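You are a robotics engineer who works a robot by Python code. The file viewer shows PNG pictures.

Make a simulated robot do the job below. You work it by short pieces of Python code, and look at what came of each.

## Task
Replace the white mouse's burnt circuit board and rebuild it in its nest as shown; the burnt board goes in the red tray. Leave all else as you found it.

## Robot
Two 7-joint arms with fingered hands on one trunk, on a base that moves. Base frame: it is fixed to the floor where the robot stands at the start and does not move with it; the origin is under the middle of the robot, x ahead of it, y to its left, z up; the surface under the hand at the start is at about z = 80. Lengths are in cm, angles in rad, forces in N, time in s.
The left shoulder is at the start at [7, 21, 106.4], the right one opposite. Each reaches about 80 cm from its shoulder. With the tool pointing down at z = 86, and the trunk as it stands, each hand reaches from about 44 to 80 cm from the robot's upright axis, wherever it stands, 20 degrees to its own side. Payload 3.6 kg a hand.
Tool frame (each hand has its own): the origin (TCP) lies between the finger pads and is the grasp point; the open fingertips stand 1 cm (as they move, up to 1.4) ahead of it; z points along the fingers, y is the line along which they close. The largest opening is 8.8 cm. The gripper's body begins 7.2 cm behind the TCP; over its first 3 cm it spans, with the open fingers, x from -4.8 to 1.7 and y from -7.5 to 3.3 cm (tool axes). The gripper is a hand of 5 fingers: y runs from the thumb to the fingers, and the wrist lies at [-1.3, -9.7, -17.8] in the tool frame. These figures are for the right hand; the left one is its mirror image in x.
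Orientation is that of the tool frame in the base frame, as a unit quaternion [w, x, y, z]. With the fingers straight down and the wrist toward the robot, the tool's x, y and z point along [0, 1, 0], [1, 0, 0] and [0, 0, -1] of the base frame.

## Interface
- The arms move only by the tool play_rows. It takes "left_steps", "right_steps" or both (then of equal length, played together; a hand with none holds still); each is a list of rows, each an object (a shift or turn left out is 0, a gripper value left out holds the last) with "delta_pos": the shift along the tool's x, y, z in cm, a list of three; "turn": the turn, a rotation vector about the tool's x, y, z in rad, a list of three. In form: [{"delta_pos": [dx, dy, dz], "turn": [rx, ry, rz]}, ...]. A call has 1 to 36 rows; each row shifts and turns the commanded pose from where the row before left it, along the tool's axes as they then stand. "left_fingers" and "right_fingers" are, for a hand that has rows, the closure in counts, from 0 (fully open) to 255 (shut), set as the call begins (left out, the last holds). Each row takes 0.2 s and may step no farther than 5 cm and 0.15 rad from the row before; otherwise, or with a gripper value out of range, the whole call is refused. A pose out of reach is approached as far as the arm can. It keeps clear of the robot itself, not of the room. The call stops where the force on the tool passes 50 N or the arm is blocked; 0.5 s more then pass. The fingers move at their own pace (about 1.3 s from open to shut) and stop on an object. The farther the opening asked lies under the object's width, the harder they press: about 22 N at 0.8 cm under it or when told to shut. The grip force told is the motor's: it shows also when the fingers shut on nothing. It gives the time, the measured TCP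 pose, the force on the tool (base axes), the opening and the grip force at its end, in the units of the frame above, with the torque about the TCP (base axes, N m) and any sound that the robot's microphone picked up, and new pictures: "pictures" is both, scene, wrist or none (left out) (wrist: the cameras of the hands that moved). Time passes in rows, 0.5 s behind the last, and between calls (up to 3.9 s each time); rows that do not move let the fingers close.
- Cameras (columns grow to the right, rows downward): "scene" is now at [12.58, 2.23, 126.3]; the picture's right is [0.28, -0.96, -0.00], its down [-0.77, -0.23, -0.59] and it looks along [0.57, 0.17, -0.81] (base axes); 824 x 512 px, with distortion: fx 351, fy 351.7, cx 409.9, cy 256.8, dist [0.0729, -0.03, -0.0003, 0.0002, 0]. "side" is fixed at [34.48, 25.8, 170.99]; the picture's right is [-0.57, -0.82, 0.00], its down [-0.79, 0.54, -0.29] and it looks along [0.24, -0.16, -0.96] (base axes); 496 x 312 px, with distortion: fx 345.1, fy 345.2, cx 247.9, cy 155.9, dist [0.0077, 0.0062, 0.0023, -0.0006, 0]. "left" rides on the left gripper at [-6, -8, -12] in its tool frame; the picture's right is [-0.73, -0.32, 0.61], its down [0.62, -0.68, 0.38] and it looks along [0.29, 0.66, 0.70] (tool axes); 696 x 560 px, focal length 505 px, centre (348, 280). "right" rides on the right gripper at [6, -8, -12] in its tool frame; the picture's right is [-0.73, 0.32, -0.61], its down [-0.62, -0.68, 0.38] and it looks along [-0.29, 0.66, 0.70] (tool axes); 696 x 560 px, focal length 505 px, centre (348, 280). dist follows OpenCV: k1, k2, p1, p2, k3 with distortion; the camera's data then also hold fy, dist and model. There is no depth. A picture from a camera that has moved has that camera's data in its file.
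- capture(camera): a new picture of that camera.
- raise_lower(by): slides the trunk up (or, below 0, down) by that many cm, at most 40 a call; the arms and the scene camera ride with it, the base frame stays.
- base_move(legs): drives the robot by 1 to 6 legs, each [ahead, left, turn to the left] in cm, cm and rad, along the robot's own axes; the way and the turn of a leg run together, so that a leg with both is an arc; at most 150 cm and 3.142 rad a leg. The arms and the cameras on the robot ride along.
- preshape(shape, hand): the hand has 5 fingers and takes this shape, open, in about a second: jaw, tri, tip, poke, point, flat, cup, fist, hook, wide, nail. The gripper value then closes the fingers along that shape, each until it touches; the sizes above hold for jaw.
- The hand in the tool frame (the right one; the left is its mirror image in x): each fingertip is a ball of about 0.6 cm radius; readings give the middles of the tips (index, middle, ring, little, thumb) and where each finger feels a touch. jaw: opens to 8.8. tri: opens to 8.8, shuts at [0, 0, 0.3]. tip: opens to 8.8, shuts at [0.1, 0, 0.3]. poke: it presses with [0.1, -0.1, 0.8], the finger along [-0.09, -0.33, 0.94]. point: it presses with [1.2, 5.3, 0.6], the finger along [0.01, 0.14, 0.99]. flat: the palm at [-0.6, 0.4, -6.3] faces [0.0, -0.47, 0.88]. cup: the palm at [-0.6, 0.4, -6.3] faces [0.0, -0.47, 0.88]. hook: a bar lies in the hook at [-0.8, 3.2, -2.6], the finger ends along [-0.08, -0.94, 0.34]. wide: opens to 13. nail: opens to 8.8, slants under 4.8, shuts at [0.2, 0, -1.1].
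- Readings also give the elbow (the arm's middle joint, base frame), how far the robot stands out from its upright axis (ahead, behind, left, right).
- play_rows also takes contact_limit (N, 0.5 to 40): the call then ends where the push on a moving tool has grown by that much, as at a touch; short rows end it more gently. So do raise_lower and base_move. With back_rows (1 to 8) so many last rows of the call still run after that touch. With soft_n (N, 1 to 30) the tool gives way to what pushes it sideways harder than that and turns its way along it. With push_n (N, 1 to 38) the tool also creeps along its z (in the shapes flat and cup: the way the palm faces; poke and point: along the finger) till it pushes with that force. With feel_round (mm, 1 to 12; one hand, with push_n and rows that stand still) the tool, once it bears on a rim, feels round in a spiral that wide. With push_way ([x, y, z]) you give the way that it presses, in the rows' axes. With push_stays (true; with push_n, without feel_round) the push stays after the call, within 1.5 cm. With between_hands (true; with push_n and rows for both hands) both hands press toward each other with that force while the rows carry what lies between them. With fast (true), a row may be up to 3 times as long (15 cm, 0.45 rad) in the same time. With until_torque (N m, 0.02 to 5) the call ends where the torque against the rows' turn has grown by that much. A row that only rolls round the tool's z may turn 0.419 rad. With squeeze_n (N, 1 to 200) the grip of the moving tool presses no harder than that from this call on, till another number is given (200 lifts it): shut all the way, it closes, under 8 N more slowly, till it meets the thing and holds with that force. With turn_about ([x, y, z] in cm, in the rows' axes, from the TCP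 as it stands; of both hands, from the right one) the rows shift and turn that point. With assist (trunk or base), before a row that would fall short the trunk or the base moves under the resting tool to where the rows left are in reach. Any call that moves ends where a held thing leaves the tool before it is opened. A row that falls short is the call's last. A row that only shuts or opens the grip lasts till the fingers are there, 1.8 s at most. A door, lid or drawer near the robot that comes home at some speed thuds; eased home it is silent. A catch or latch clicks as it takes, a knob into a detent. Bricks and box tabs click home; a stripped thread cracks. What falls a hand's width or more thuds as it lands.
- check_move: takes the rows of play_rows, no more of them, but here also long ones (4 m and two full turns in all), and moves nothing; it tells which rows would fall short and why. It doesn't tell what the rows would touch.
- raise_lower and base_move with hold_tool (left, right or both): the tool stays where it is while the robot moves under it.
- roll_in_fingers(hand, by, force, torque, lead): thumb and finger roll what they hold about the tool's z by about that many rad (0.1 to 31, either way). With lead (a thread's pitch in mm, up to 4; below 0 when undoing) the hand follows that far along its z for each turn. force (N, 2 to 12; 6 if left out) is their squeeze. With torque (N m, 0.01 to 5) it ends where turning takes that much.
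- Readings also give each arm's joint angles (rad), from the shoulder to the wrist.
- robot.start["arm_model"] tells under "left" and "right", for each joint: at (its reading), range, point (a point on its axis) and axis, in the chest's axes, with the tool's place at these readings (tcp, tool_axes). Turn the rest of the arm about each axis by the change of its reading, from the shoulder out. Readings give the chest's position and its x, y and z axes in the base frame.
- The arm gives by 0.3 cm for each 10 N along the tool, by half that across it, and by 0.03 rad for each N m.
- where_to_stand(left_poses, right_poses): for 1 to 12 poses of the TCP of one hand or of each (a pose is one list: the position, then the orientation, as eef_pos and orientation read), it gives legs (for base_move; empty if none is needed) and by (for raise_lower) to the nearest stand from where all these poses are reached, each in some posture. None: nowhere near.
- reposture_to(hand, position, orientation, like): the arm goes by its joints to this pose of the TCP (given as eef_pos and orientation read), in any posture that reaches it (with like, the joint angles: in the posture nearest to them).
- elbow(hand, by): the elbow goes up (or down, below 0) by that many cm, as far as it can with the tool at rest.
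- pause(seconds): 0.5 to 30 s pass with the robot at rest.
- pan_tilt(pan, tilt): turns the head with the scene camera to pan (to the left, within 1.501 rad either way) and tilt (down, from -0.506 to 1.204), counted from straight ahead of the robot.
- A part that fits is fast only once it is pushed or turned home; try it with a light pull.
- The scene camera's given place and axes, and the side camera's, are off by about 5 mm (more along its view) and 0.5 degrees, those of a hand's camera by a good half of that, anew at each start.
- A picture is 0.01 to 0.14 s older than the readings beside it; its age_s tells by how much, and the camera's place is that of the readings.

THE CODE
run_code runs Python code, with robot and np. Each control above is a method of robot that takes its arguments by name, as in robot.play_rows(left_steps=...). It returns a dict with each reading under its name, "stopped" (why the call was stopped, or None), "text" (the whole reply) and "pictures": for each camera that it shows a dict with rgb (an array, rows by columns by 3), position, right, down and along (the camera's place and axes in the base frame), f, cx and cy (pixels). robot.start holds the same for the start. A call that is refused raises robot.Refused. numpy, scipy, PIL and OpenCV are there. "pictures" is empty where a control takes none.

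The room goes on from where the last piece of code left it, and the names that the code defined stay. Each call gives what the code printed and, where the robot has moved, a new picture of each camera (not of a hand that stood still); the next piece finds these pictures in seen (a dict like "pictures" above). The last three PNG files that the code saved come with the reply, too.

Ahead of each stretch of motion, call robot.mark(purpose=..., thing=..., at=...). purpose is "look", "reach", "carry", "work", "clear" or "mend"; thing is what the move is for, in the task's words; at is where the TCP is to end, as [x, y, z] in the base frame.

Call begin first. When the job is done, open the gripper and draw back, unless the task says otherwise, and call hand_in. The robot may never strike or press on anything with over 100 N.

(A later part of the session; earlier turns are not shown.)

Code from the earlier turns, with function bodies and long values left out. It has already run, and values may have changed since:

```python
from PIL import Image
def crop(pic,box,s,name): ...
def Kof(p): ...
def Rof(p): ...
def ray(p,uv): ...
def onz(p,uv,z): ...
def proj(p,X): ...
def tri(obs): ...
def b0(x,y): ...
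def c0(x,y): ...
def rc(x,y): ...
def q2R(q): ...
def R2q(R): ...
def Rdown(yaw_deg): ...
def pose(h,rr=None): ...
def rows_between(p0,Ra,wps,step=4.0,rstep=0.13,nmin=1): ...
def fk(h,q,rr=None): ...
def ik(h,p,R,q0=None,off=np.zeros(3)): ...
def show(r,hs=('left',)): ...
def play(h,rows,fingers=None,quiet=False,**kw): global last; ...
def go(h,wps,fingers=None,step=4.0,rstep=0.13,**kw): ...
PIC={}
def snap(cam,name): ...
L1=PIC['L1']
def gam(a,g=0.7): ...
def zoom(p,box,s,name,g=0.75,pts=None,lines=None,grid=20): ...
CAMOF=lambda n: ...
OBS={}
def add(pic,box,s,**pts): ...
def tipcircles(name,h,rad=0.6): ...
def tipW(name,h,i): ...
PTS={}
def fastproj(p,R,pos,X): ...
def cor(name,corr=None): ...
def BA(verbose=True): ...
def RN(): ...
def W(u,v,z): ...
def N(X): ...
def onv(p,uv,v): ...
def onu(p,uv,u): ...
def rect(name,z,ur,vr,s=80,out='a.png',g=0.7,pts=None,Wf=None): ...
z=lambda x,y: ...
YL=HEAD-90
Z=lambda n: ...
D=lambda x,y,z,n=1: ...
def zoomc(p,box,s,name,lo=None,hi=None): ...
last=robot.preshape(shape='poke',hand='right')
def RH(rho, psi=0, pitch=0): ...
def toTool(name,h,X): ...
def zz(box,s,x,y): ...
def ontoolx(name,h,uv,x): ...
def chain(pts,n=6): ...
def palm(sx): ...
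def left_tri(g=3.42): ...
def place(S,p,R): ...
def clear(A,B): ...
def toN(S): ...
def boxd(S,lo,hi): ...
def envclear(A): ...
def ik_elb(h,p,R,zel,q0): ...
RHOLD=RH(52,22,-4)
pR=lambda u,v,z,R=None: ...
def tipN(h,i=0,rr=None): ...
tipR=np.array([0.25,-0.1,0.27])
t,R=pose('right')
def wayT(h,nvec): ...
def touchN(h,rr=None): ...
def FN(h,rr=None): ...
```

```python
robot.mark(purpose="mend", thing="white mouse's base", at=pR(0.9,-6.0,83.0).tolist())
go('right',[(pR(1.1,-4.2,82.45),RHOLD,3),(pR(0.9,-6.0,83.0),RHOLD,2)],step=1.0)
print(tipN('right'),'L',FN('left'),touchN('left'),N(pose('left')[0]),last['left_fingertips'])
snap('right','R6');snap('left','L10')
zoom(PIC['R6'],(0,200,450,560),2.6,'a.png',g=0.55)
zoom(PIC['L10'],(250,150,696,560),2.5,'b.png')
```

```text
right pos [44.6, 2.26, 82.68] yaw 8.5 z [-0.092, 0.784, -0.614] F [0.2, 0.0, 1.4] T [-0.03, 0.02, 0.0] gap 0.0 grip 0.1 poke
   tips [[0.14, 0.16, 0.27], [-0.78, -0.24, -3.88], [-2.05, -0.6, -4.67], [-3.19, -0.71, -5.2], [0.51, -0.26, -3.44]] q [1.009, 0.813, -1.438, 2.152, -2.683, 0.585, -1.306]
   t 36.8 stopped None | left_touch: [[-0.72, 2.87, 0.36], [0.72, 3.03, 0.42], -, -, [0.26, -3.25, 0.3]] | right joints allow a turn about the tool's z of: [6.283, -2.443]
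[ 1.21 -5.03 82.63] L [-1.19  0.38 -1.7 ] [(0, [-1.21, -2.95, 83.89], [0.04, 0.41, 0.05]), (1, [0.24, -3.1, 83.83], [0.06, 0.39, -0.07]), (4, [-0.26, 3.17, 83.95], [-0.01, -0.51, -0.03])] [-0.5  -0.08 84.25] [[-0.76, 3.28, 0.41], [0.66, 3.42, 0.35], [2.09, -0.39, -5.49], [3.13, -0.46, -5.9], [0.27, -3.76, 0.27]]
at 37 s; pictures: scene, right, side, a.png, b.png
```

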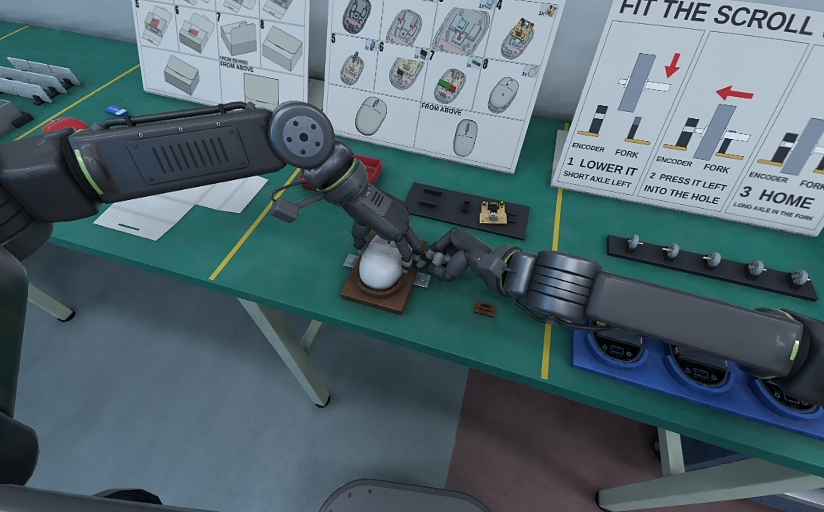

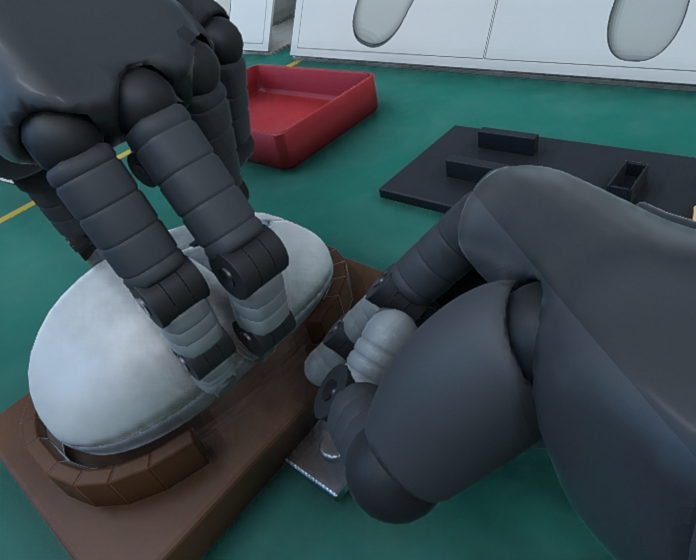

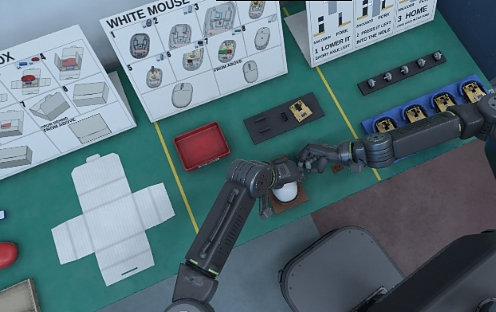

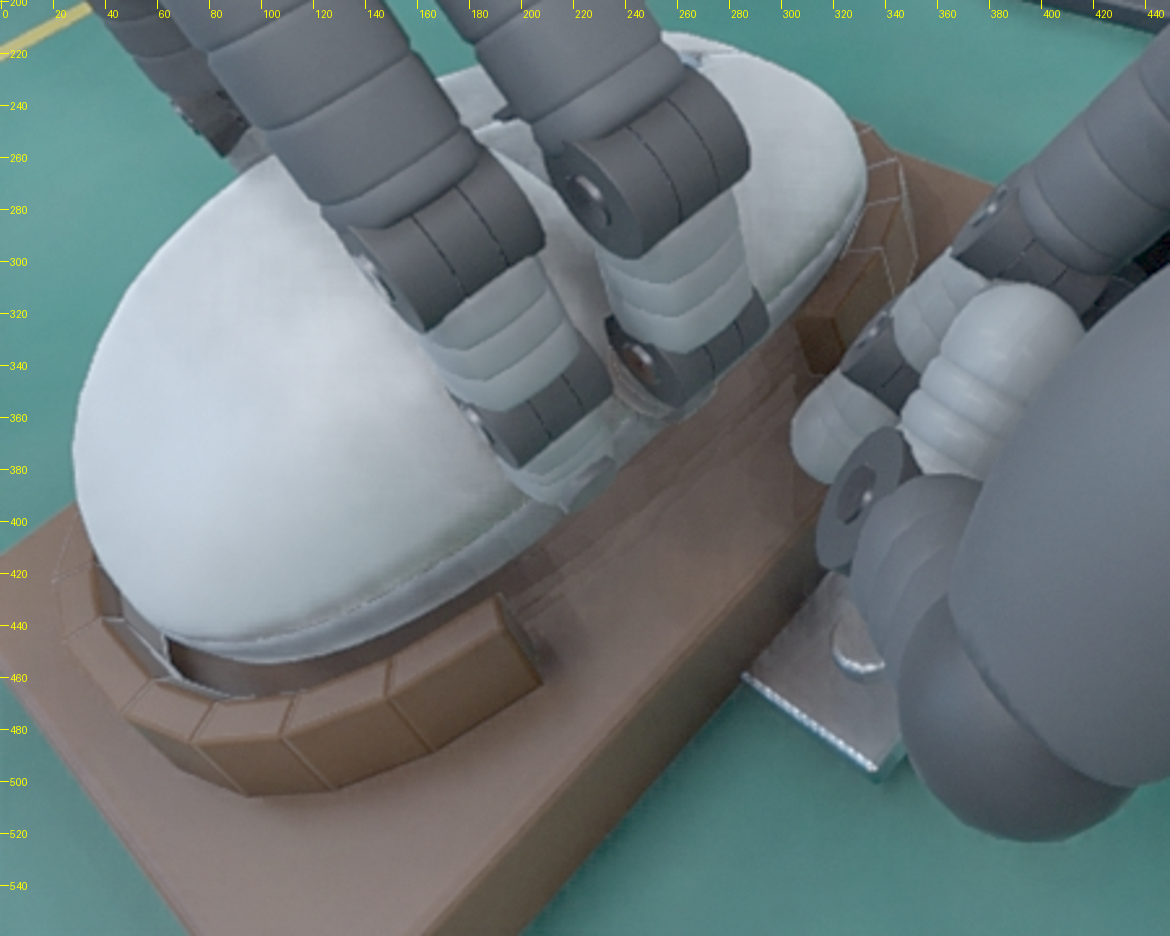

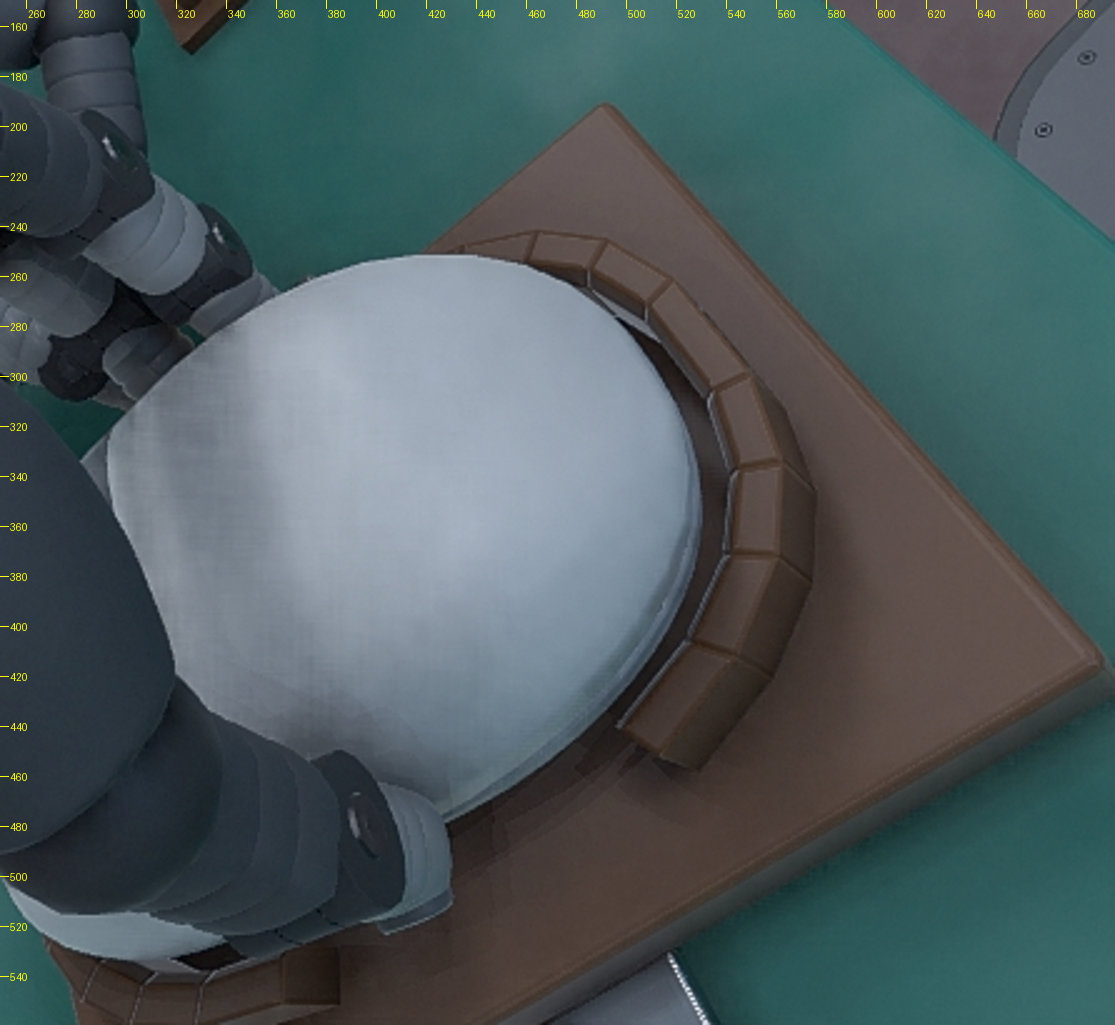

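```python
zoomc(PIC['R6'],(20,380,240,510),5.5,'c.png')
robot.mark(purpose="mend", thing="white mouse", at=W(-0.5,-0.05,83.4).tolist())
play('left',D(-0.05,0,0.9,5),contact_limit=5,squeeze_n=12)
print(FN('left'),N(pose('left')[0]))
play('left',Z(6),push_n=14)
print(FN('left'),N(pose('left')[0]),touchN('left'))
snap('right','R7');snap('left','L11')
zoom(PIC['R7'],(0,200,450,560),2.6,'a.png',g=0.55)
zoom(PIC['L11'],(250,150,696,560),2.5,'b.png')
```

```text
left pos [44.04, 7.8, 83.55] yaw -100.6 z [0.004, -0.002, -1.0] F [-0.2, 1.3, 3.2] T [-0.06, 0.01, 0.03] gap 5.7 grip 12.0 tri
   tips [[-0.76, 3.28, 0.41], [0.66, 3.42, 0.35], [2.09, -0.39, -5.49], [3.13, -0.46, -5.9], [0.09, -3.73, 0.12]] q [1.429, 0.805, -1.548, 1.871, 1.906, -1.042, -0.824]
   t 38.4 stopped None | left_touch: [[-0.75, 2.94, 0.44], [0.66, 2.99, 0.4], -, -, [0.03, -3.33, 0.35]] | left joints allow a turn about the tool's z of: [1.396, -3.665]
[-0.44  1.24  3.2 ] [-0.44 -0.03 83.55]
left pos [44.05, 7.72, 83.45] yaw -100.6 z [0.006, -0.003, -1.0] F [1.4, 1.7, 13.4] T [0.0, 0.04, -0.08] gap 5.6 grip 12.2 tri
   tips [[-0.7, 3.24, 0.41], [0.84, 3.33, 0.4], [2.09, -0.39, -5.49], [3.13, -0.46, -5.9], [0.01, -3.73, 0.22]] q [1.424, 0.803, -1.548, 1.866, 1.904, -1.04, -0.829]
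   t 39.8 stopped None | left_mean force: [0.61, 0.78, 10.42] | left_touch: [[-0.67, 2.9, 0.37], [0.81, 2.9, 0.38], -, -, [0.0, -3.36, 0.24]] | right_mean force: [0.09, -0.09, -0.18] | left joints allow a turn about the tool's z of: [1.571, -3.665]
[ 0.45  0.88 10.42] [-0.42 -0.11 83.45] [(0, [-1.07, -3.02, 83.08], [0.03, 0.34, 0.04]), (1, [0.41, -3.01, 83.08], [-0.03, 0.43, 0.02]), (4, [-0.44, 3.25, 83.21], [-0.01, -0.37, -0.02])]
at 40 s; pictures: scene, left, side, c.png, a.png, b.png
```

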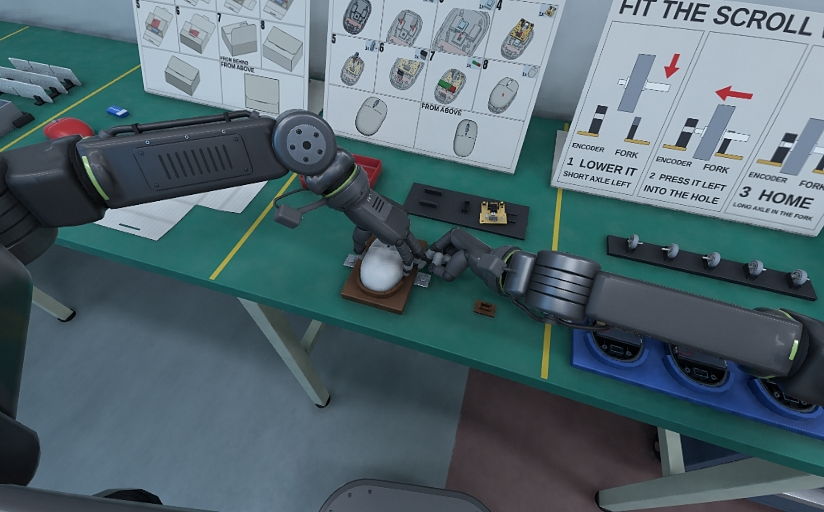

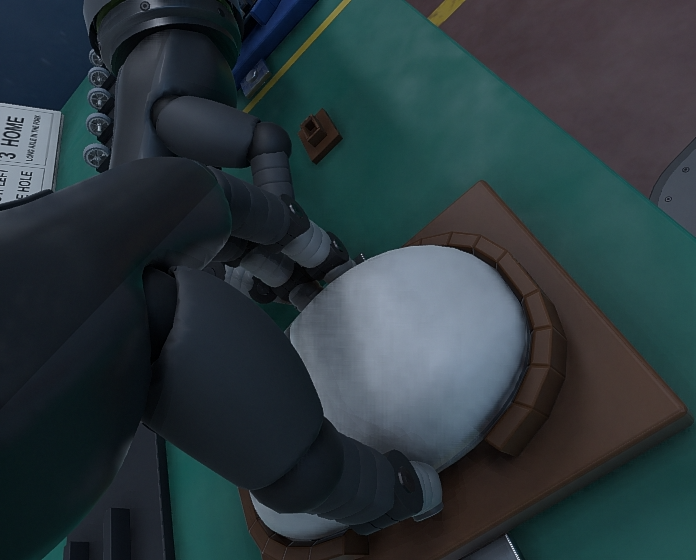

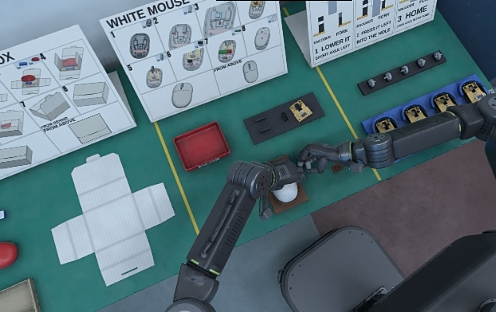

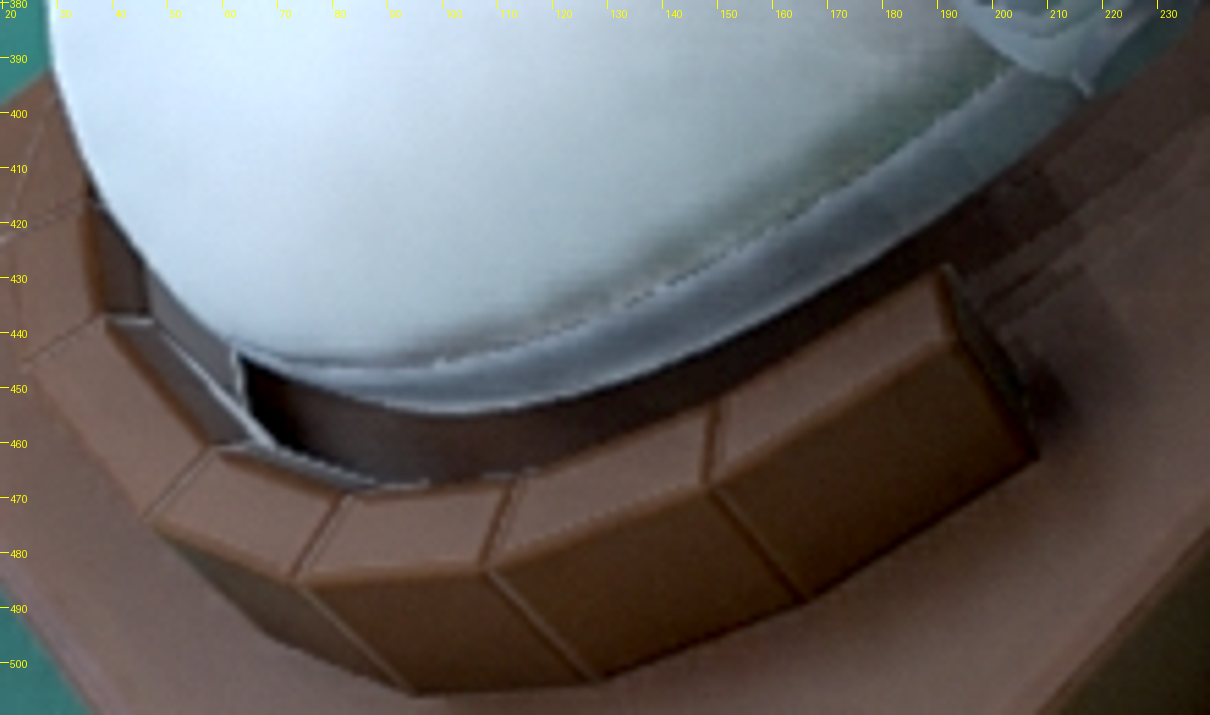

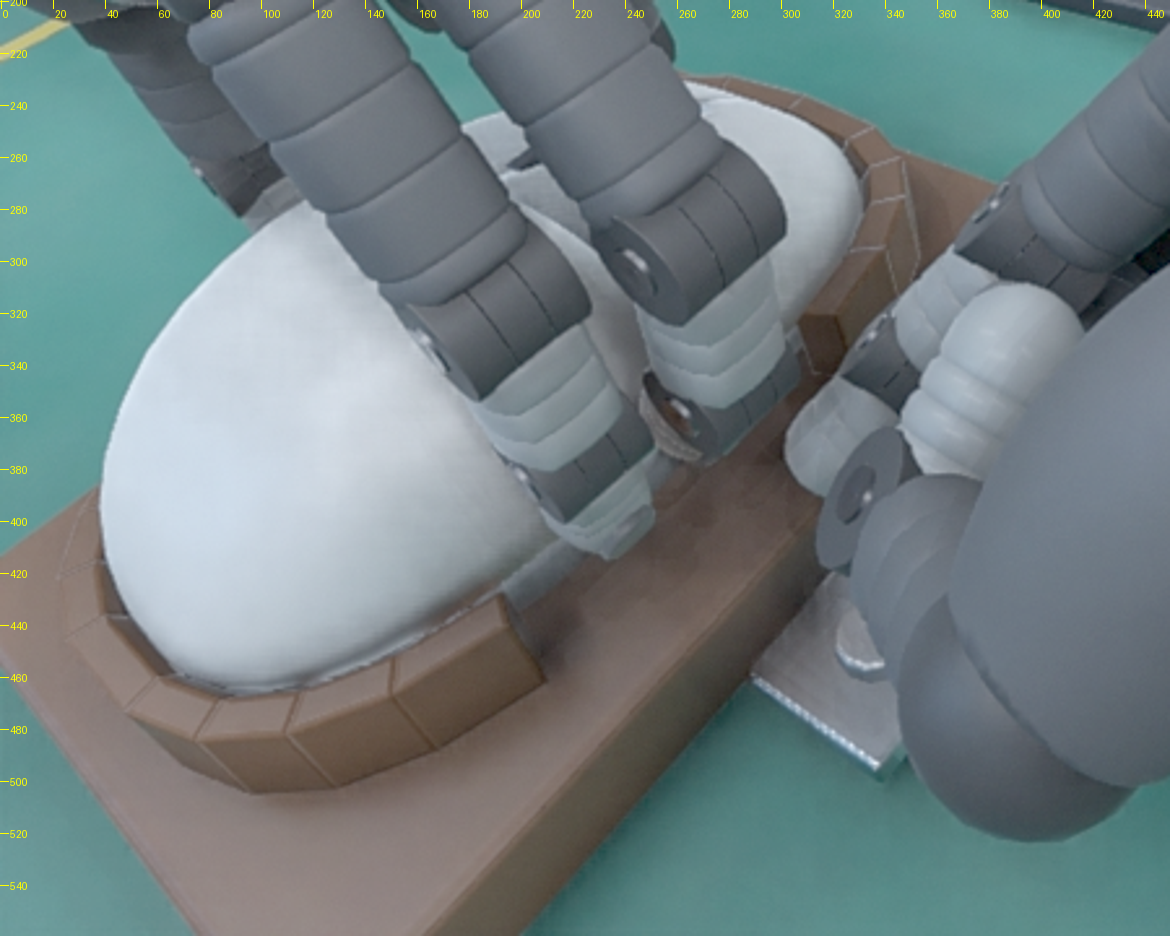

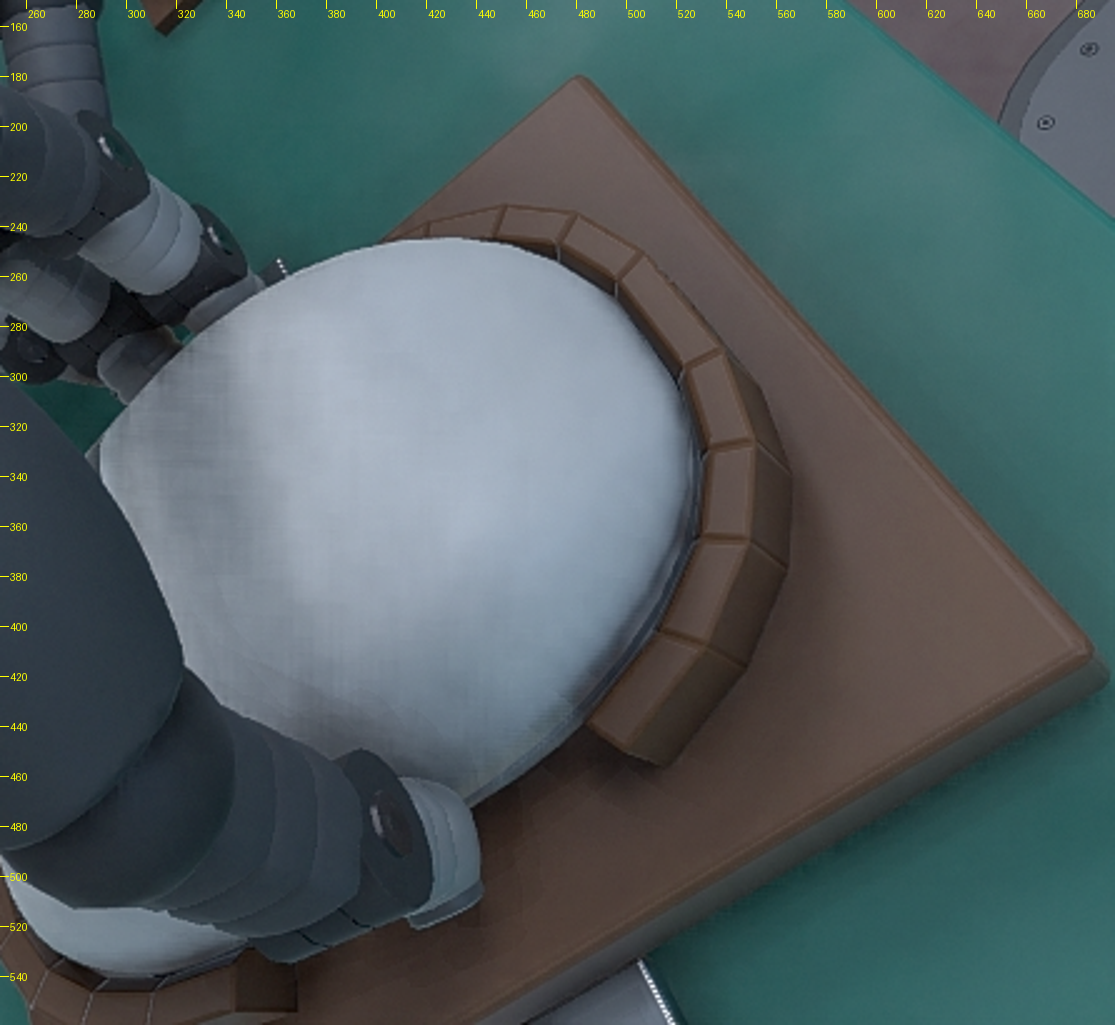

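```python
p=cor('L1');z=lambda x,y:(370+x/3.5-.5,130+y/3.5-.5)
zoom(L1,(410,255,490,335),14,'c.png',g=1.0,grid=10)
robot.mark(purpose="work", thing="white mouse's top shell", at=W(-0.42,-0.1,83.9).tolist())
play('left',D(0,0,-0.75,5)+Z(2),contact_limit=28)
print(FN('left'),N(pose('left')[0]))
snap('right','R8')
zoom(PIC['R8'],(0,200,450,560),2.6,'a.png',g=0.55)
```

```text
left pos [44.08, 7.85, 83.62] yaw -100.7 z [0.004, -0.002, -1.0] F [0.3, -1.5, -0.2] T [-0.07, 0.06, -0.07] gap 5.64 grip 12.2 tri
   tips [[-0.7, 3.24, 0.41], [0.84, 3.33, 0.4], [2.09, -0.39, -5.49], [3.13, -0.46, -5.9], [-0.04, -3.66, 0.24]] q [1.426, 0.806, -1.541, 1.869, 1.906, -1.047, -0.826]
   t 41.4 stopped None | left_mean force: [0.82, -0.99, 0.89] | left_touch: [[-0.68, 3.02, 0.47], [0.83, 2.99, 0.41], -, -, [-0.04, -3.33, 0.23]] | right_mean force: [1.01, 0.21, 0.38] | left joints allow a turn about the tool's z of: [1.396, -3.665]
[ 0.99 -0.82  0.89] [-0.41  0.02 83.62]
at 41 s; pictures: scene, side, c.png, a.png
```

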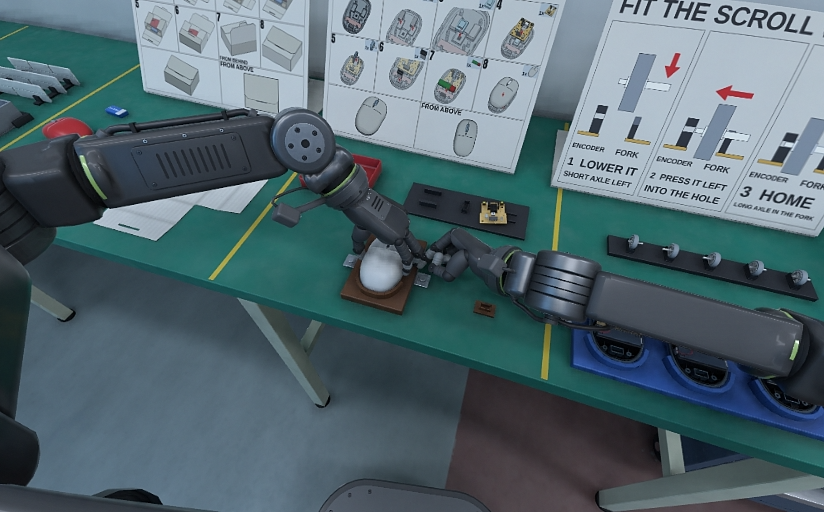

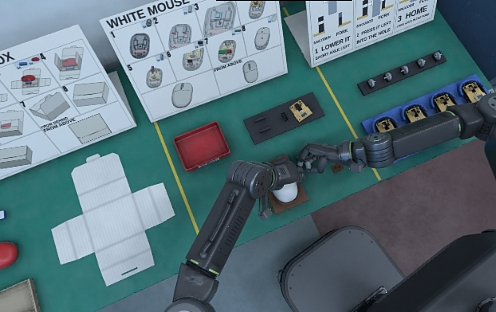

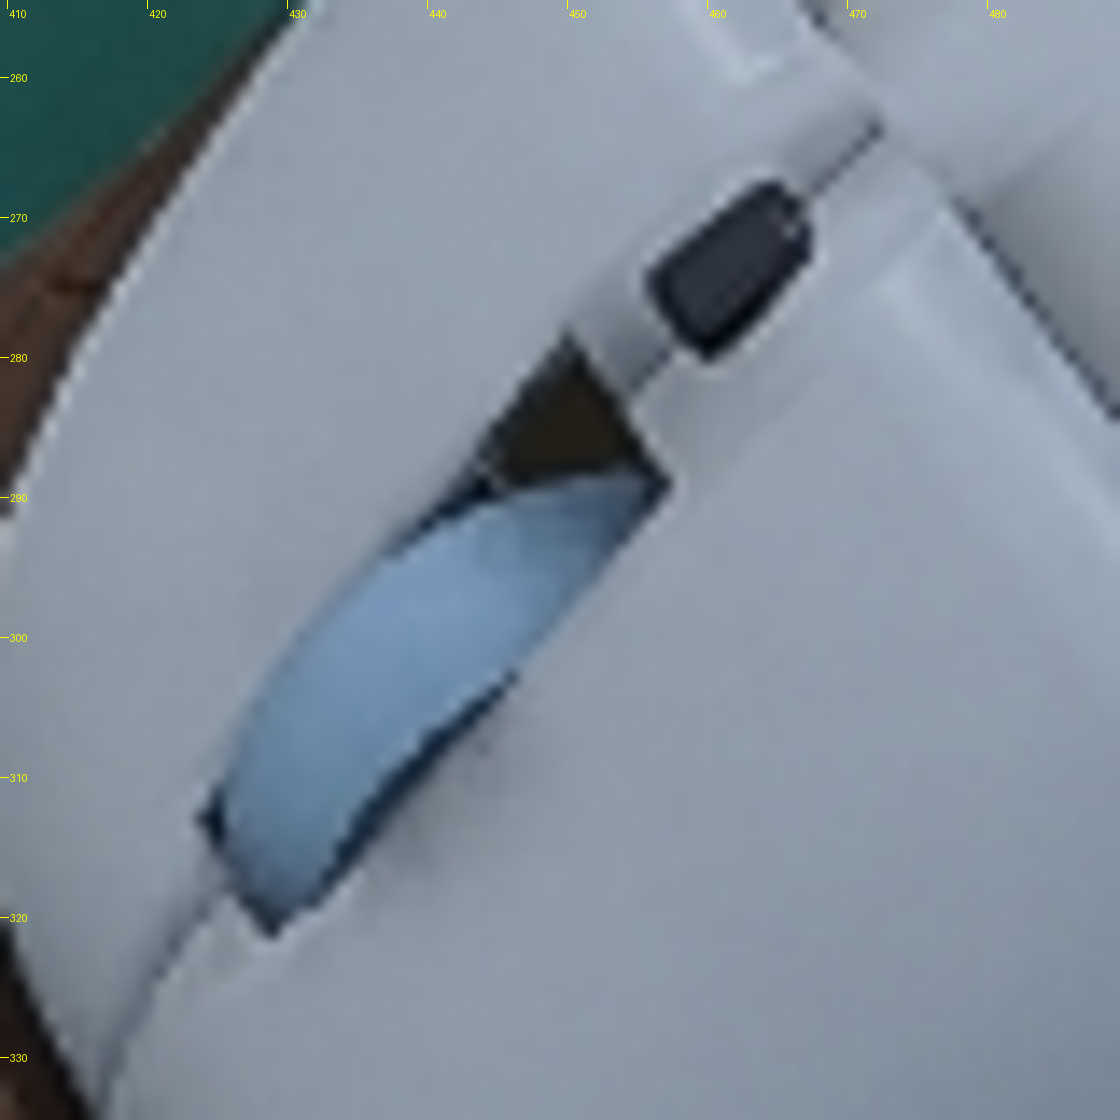

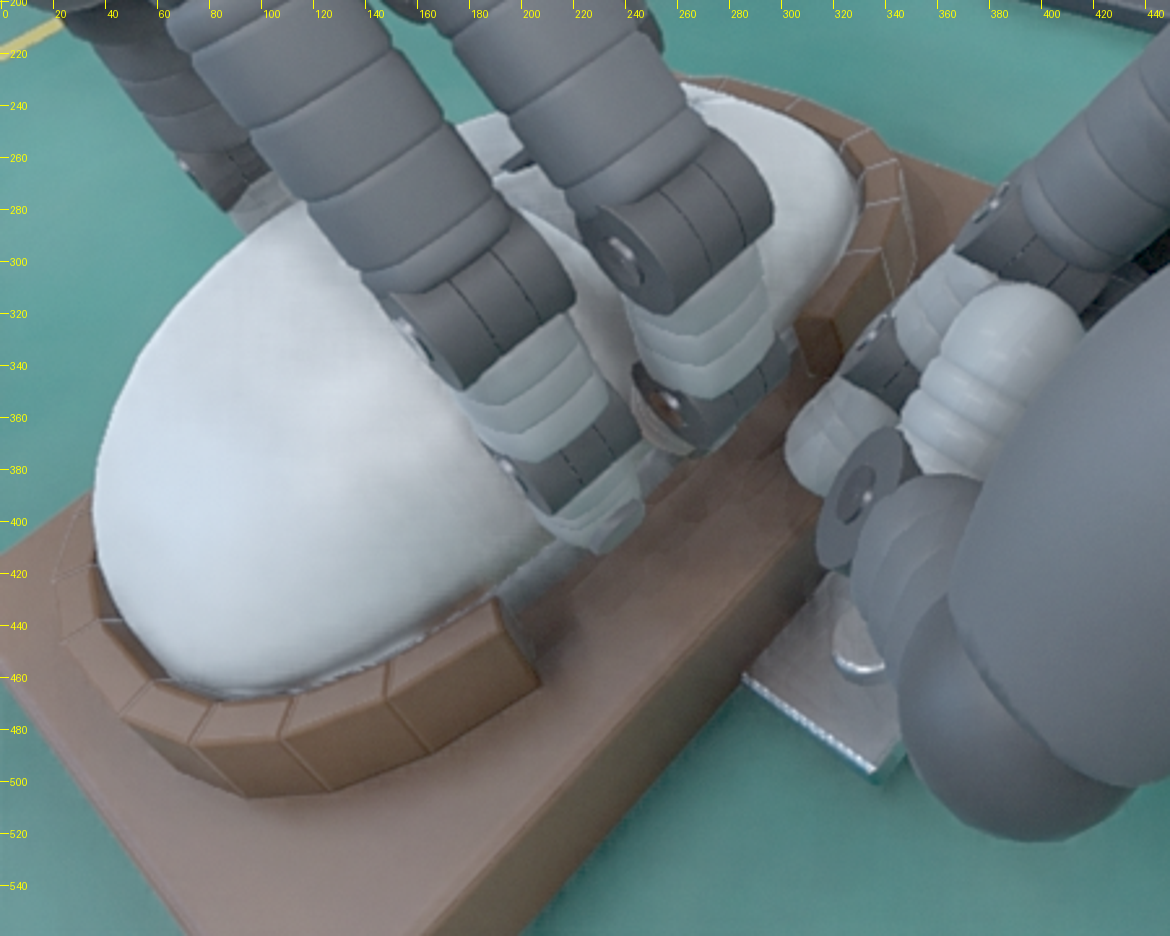

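```python
play('left',D(0,0,-0.5,3)+Z(3),contact_limit=15)
print(FN('left'),N(pose('left')[0]))
snap('right','R9')
zoom(PIC['R9'],(0,200,450,560),2.6,'a.png',g=0.55)
p=cor('L1');z=lambda x,y:zz((410,255),14,x,y)
print('slot R edge',[onv(p,z(*xy),-0.4).round(2).tolist() for xy in [(568,328),(470,465),(380,560),(198,818)]])
print('slot L edge',[onv(p,z(*xy),0.4).round(2).tolist() for xy in [(670,485),(515,680),(400,820),(272,938)]])
print('wheel R edge',[onv(p,z(*xy),-0.3).round(2).tolist() for xy in [(640,475),(500,495),(380,560),(290,660),(235,760),(222,830)]])
print('wheel L edge',[onv(p,z(*xy),0.3).round(2).tolist() for xy in [(505,675),(400,770),(330,870)]])
```

```text
left pos [43.92, 7.72, 84.13] yaw -100.6 z [0.002, -0.0, -1.0] F [0.4, -0.7, -1.1] T [0.02, -0.01, 0.01] gap 5.67 grip 11.8 tri
   tips [[-0.7, 3.24, 0.41], [0.84, 3.33, 0.4], [2.09, -0.39, -5.49], [3.13, -0.46, -5.9], [-0.04, -3.66, 0.24]] q [1.435, 0.806, -1.536, 1.874, 1.909, -1.056, -0.813]
   t 42.8 stopped None | left_mean force: [0.0, 0.17, -0.76] | left_touch: [[-0.67, 3.11, 0.38], [0.81, 2.98, 0.38], -, -, [-0.08, -3.23, 0.31]] | right_mean force: [-0.31, -0.04, -0.28] | left joints allow a turn about the tool's z of: [1.396, -3.665]
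[-0.03  0.17 -0.76] [-0.54 -0.14 84.13]
slot R edge [[1.91, -0.4, 84.57], [2.48, -0.4, 84.31], [2.94, -0.4, 84.2], [4.1, -0.4, 83.66]]
slot L edge [[1.9, 0.4, 84.65], [2.75, 0.4, 84.31], [3.38, 0.4, 84.08], [4.0, 0.4, 83.99]]
wheel R edge [[2.11, -0.3, 83.79], [2.47, -0.3, 84.21], [2.91, -0.3, 84.34], [3.39, -0.3, 84.21], [3.8, -0.3, 83.94], [4.04, -0.3, 83.66]]
wheel L edge [[2.79, 0.3, 84.22], [3.27, 0.3, 84.16], [3.71, 0.3, 83.95]]
at 43 s; pictures: scene, left, side, a.png
```

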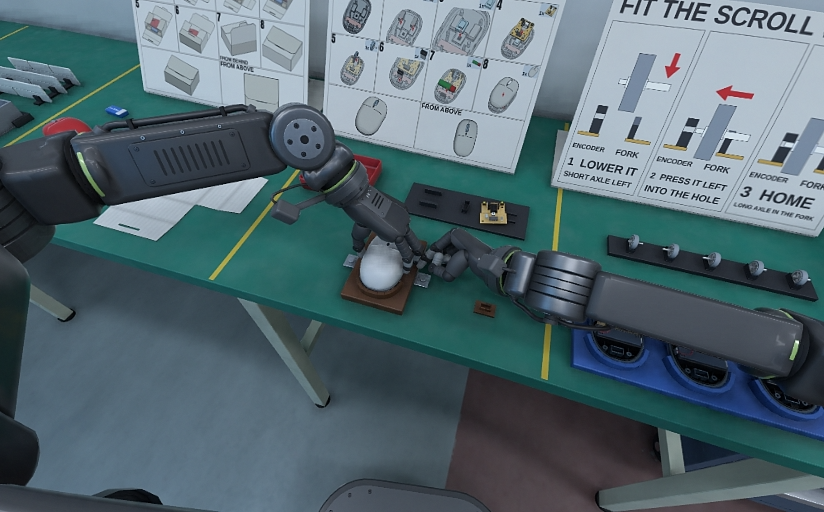

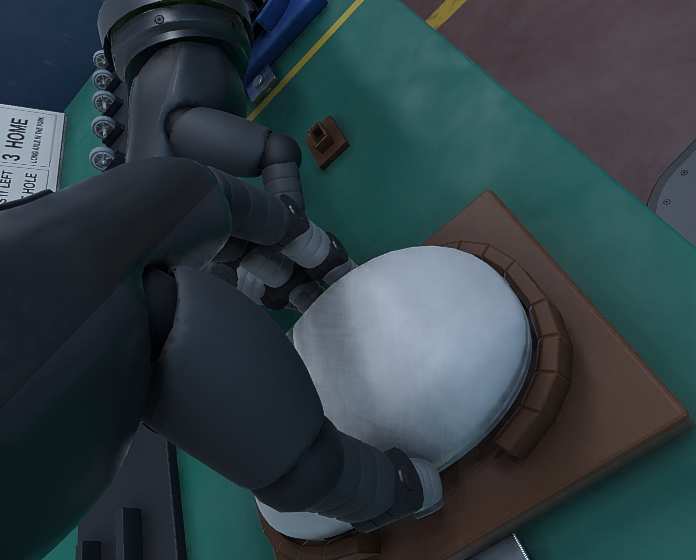

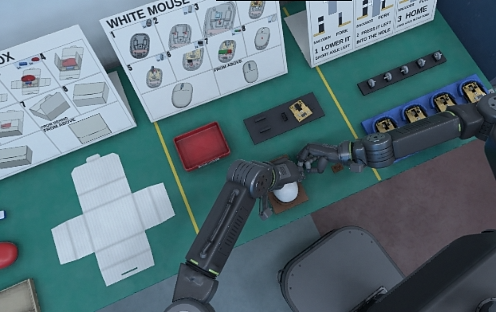

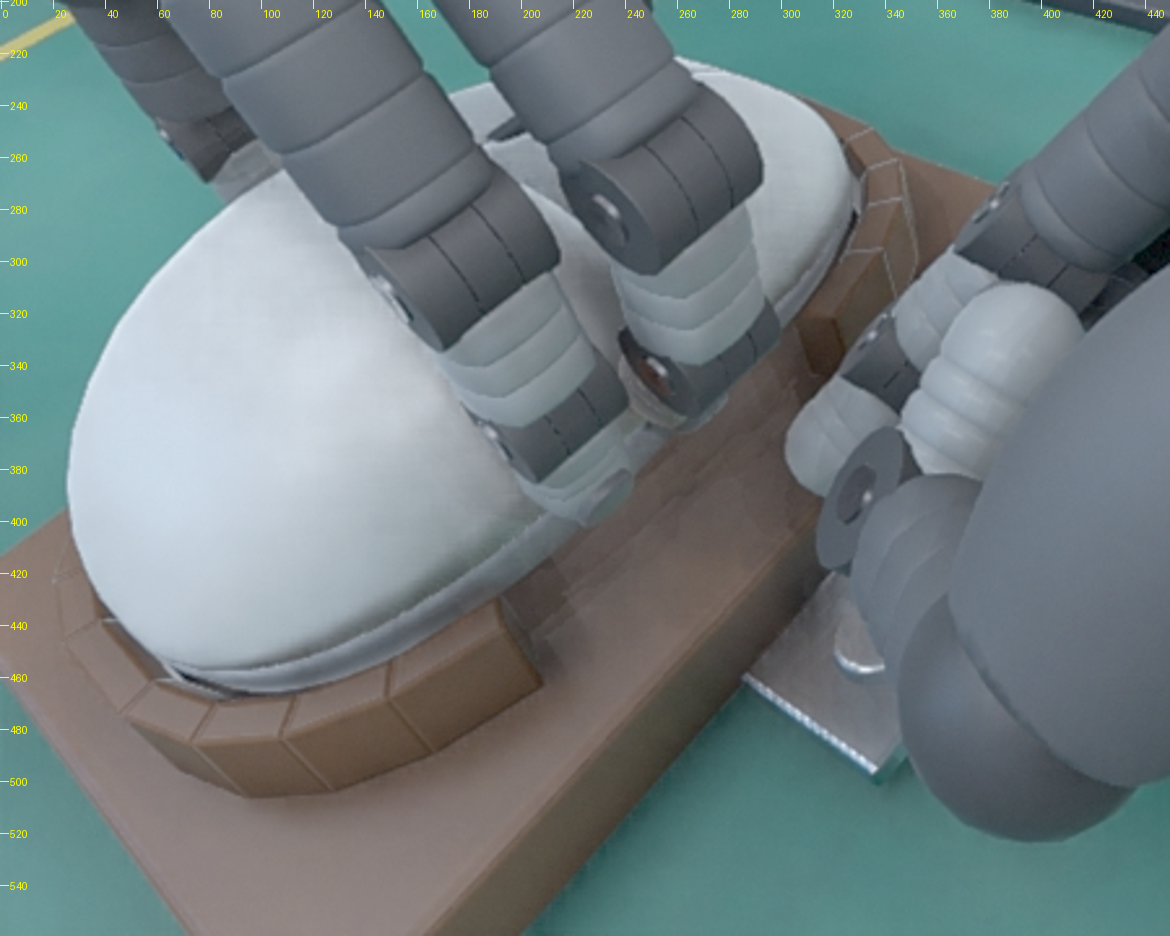

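```python
add('R7',(0,200),2.6,tRn=(882,773),wRt=(503,622),wRb=(545,680))
add('R2',(0,130),2.5,wRt=(458,778),wRb=(493,825))
add('L11',(250,150),2.5,nNR=(581,74),nNL=(1094,649),wLt=(633,745),wLb=(662,769))
add('L2',(250,150),2.5,wLt=(676,746),wLb=(708,759))
OBS.pop('wRt');OBS.pop('wLt')
add('L1',(370,130),3.5,wLb=(858,599))
BA(False);print(N(PTS['wRb']),N(PTS['wLb']),N(PTS['nNR']))
a=rect('L11',82.5,(-5.5,0.5),(1.5,4.5),170,None,g=0.8);b=rect('R7',82.5,(-5.5,0.5),(-4.5,-1.5),170,None,g=0.8)
im=Image.new('RGB',(a.width*2,a.height));im.paste(a,(0,0));im.paste(b,(a.width,0));im.save('a.png')
print(N(cor('L11')['position']),N(cor('R7')['position']))
```

```text
rms 0.4489869737751225 bad []
scene [0.35 0.17 0.48] [-0.02 -0.43 -0.12]
side [ 0.03  0.26 -0.34] [ 0.45 -0.23  0.16]
left [0.01 0.11 0.08] [-0.2   0.04  0.1 ]
right [-0.04  0.09  0.15] [ 0.28 -0.04  0.26]
[-2.38 -1.17 78.58] [-2.86  3.78 81.84] [-6.76 -4.76 81.44]
[-6.43  7.82 95.26] [ -4.9  -13.6   94.25]
at 43 s; pictures: a.png
```

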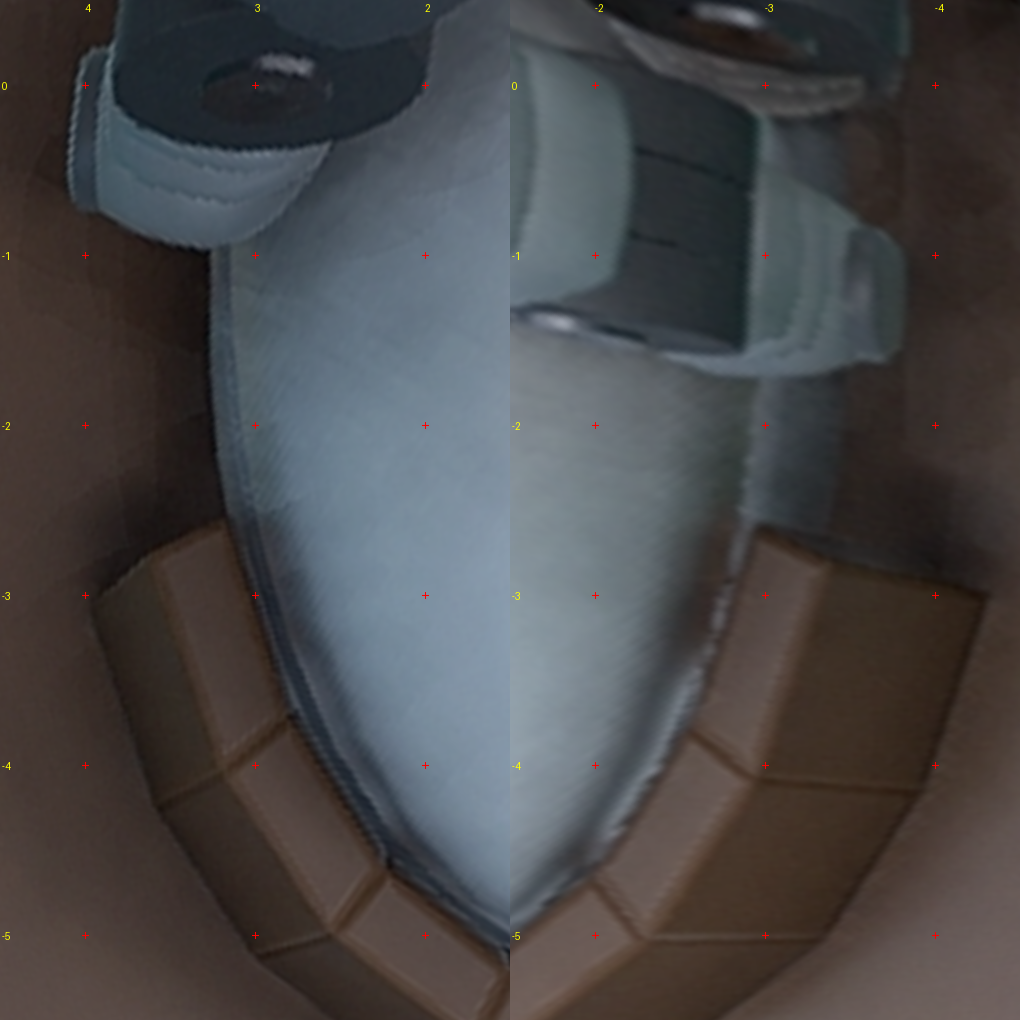

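```python
OBS.pop('wRb');OBS.pop('wLb');PTS.pop('wRb');PTS.pop('wLb')
robot.mark(purpose="mend", thing="white mouse's top shell", at=W(-0.3,0,84.0).tolist())
play('left',D(0.08,-0.08,0.62,3),contact_limit=4,quiet=True);print(FN('left'),N(pose('left')[0]))
play('left',Z(2),fingers=55,quiet=True);print(FN('left'),N(pose('left')[0]),last['left_finger_gap'])
go('left',[(W(-0.3,0,84.0),Rdown(YL))],quiet=True)
play('left',Z(1),fingers=255,squeeze_n=8)
print(N(pose('left')[0]),touchN('left'))
SHELL_GRIP=pose('left');snap('left','L12');snap('right','R10')
robot.mark(purpose="work", thing="white mouse's top shell", at=W(-0.3,0,84.6).tolist())
play('left',D(0,0,-0.55,4)+Z(3),contact_limit=12)
print(FN('left'),N(pose('left')[0]),touchN('left'))
snap('right','R11')
zoom(PIC['R10'],(0,200,450,560),2.6,'a.png',g=0.55)
zoom(PIC['R11'],(0,200,450,560),2.6,'b.png',g=0.55)
```

```text
[-1.83 -1.07  2.4 ] [-0.41 -0.03 83.57]
[-0.67 -0.19  0.95] [-0.34  0.1  83.31] 6.94
left pos [44.01, 7.74, 84.15] yaw -101.0 z [0.002, -0.0, -1.0] F [-0.6, -0.1, 0.5] T [0.02, 0.04, 0.02] gap 5.51 grip 7.7 tri
   tips [[-0.8, 3.32, 0.29], [0.69, 3.3, 0.25], [2.09, -0.67, -4.9], [3.04, -0.74, -5.46], [-0.04, -3.66, 0.24]] q [1.431, 0.799, -1.529, 1.862, 1.915, -1.066, -0.826]
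   t 47.6 stopped None | left_mean force: [0.08, 0.34, 0.51] | left_touch: [[-0.67, 2.89, 0.41], [0.76, 2.95, 0.44], -, -, [-0.04, -3.26, 0.49]] | right_mean force: [-0.13, 0.06, -0.03] | left joints allow a turn about the tool's z of: [1.396, -3.665]
[-0.46 -0.1  84.15] [(0, [-1.13, -2.99, 83.74], [0.13, 0.43, -0.12]), (1, [0.29, -3.05, 83.71], [0.07, 0.35, -0.19]), (4, [-0.49, 3.16, 83.66], [-0.0, -0.4, -0.25])]
left pos [44.14, 7.78, 84.54] yaw -101.0 z [0.002, -0.0, -1.0] F [-0.5, 0.7, -0.8] T [0.04, 0.02, 0.01] gap 5.48 grip 8.3 tri
   tips [[-0.79, 3.2, 0.32], [0.66, 3.21, 0.44], [2.18, -0.36, -5.5], [3.06, -0.48, -5.92], [-0.04, -3.66, 0.24]] q [1.436, 0.799, -1.522, 1.862, 1.922, -1.077, -0.824]
   t 49.1 stopped None | left_mean force: [-0.37, -0.31, -1.42] | left_touch: [[-0.85, 2.85, 0.43], [0.69, 2.83, 0.48], -, -, [-0.01, -3.39, 0.37]] | right_mean force: [0.08, 0.1, -0.16] | left joints allow a turn about the tool's z of: [1.396, -3.665]
[-0.3  -0.37 -1.42] [-0.34 -0.03 84.54] [(0, [-1.19, -2.88, 84.11], [-0.06, 0.35, -0.11]), (1, [0.35, -2.87, 84.06], [0.03, 0.38, -0.04]), (4, [-0.34, 3.36, 84.17], [0.03, -0.27, -0.13])]
at 49 s; pictures: scene, left, side, a.png, b.png
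```

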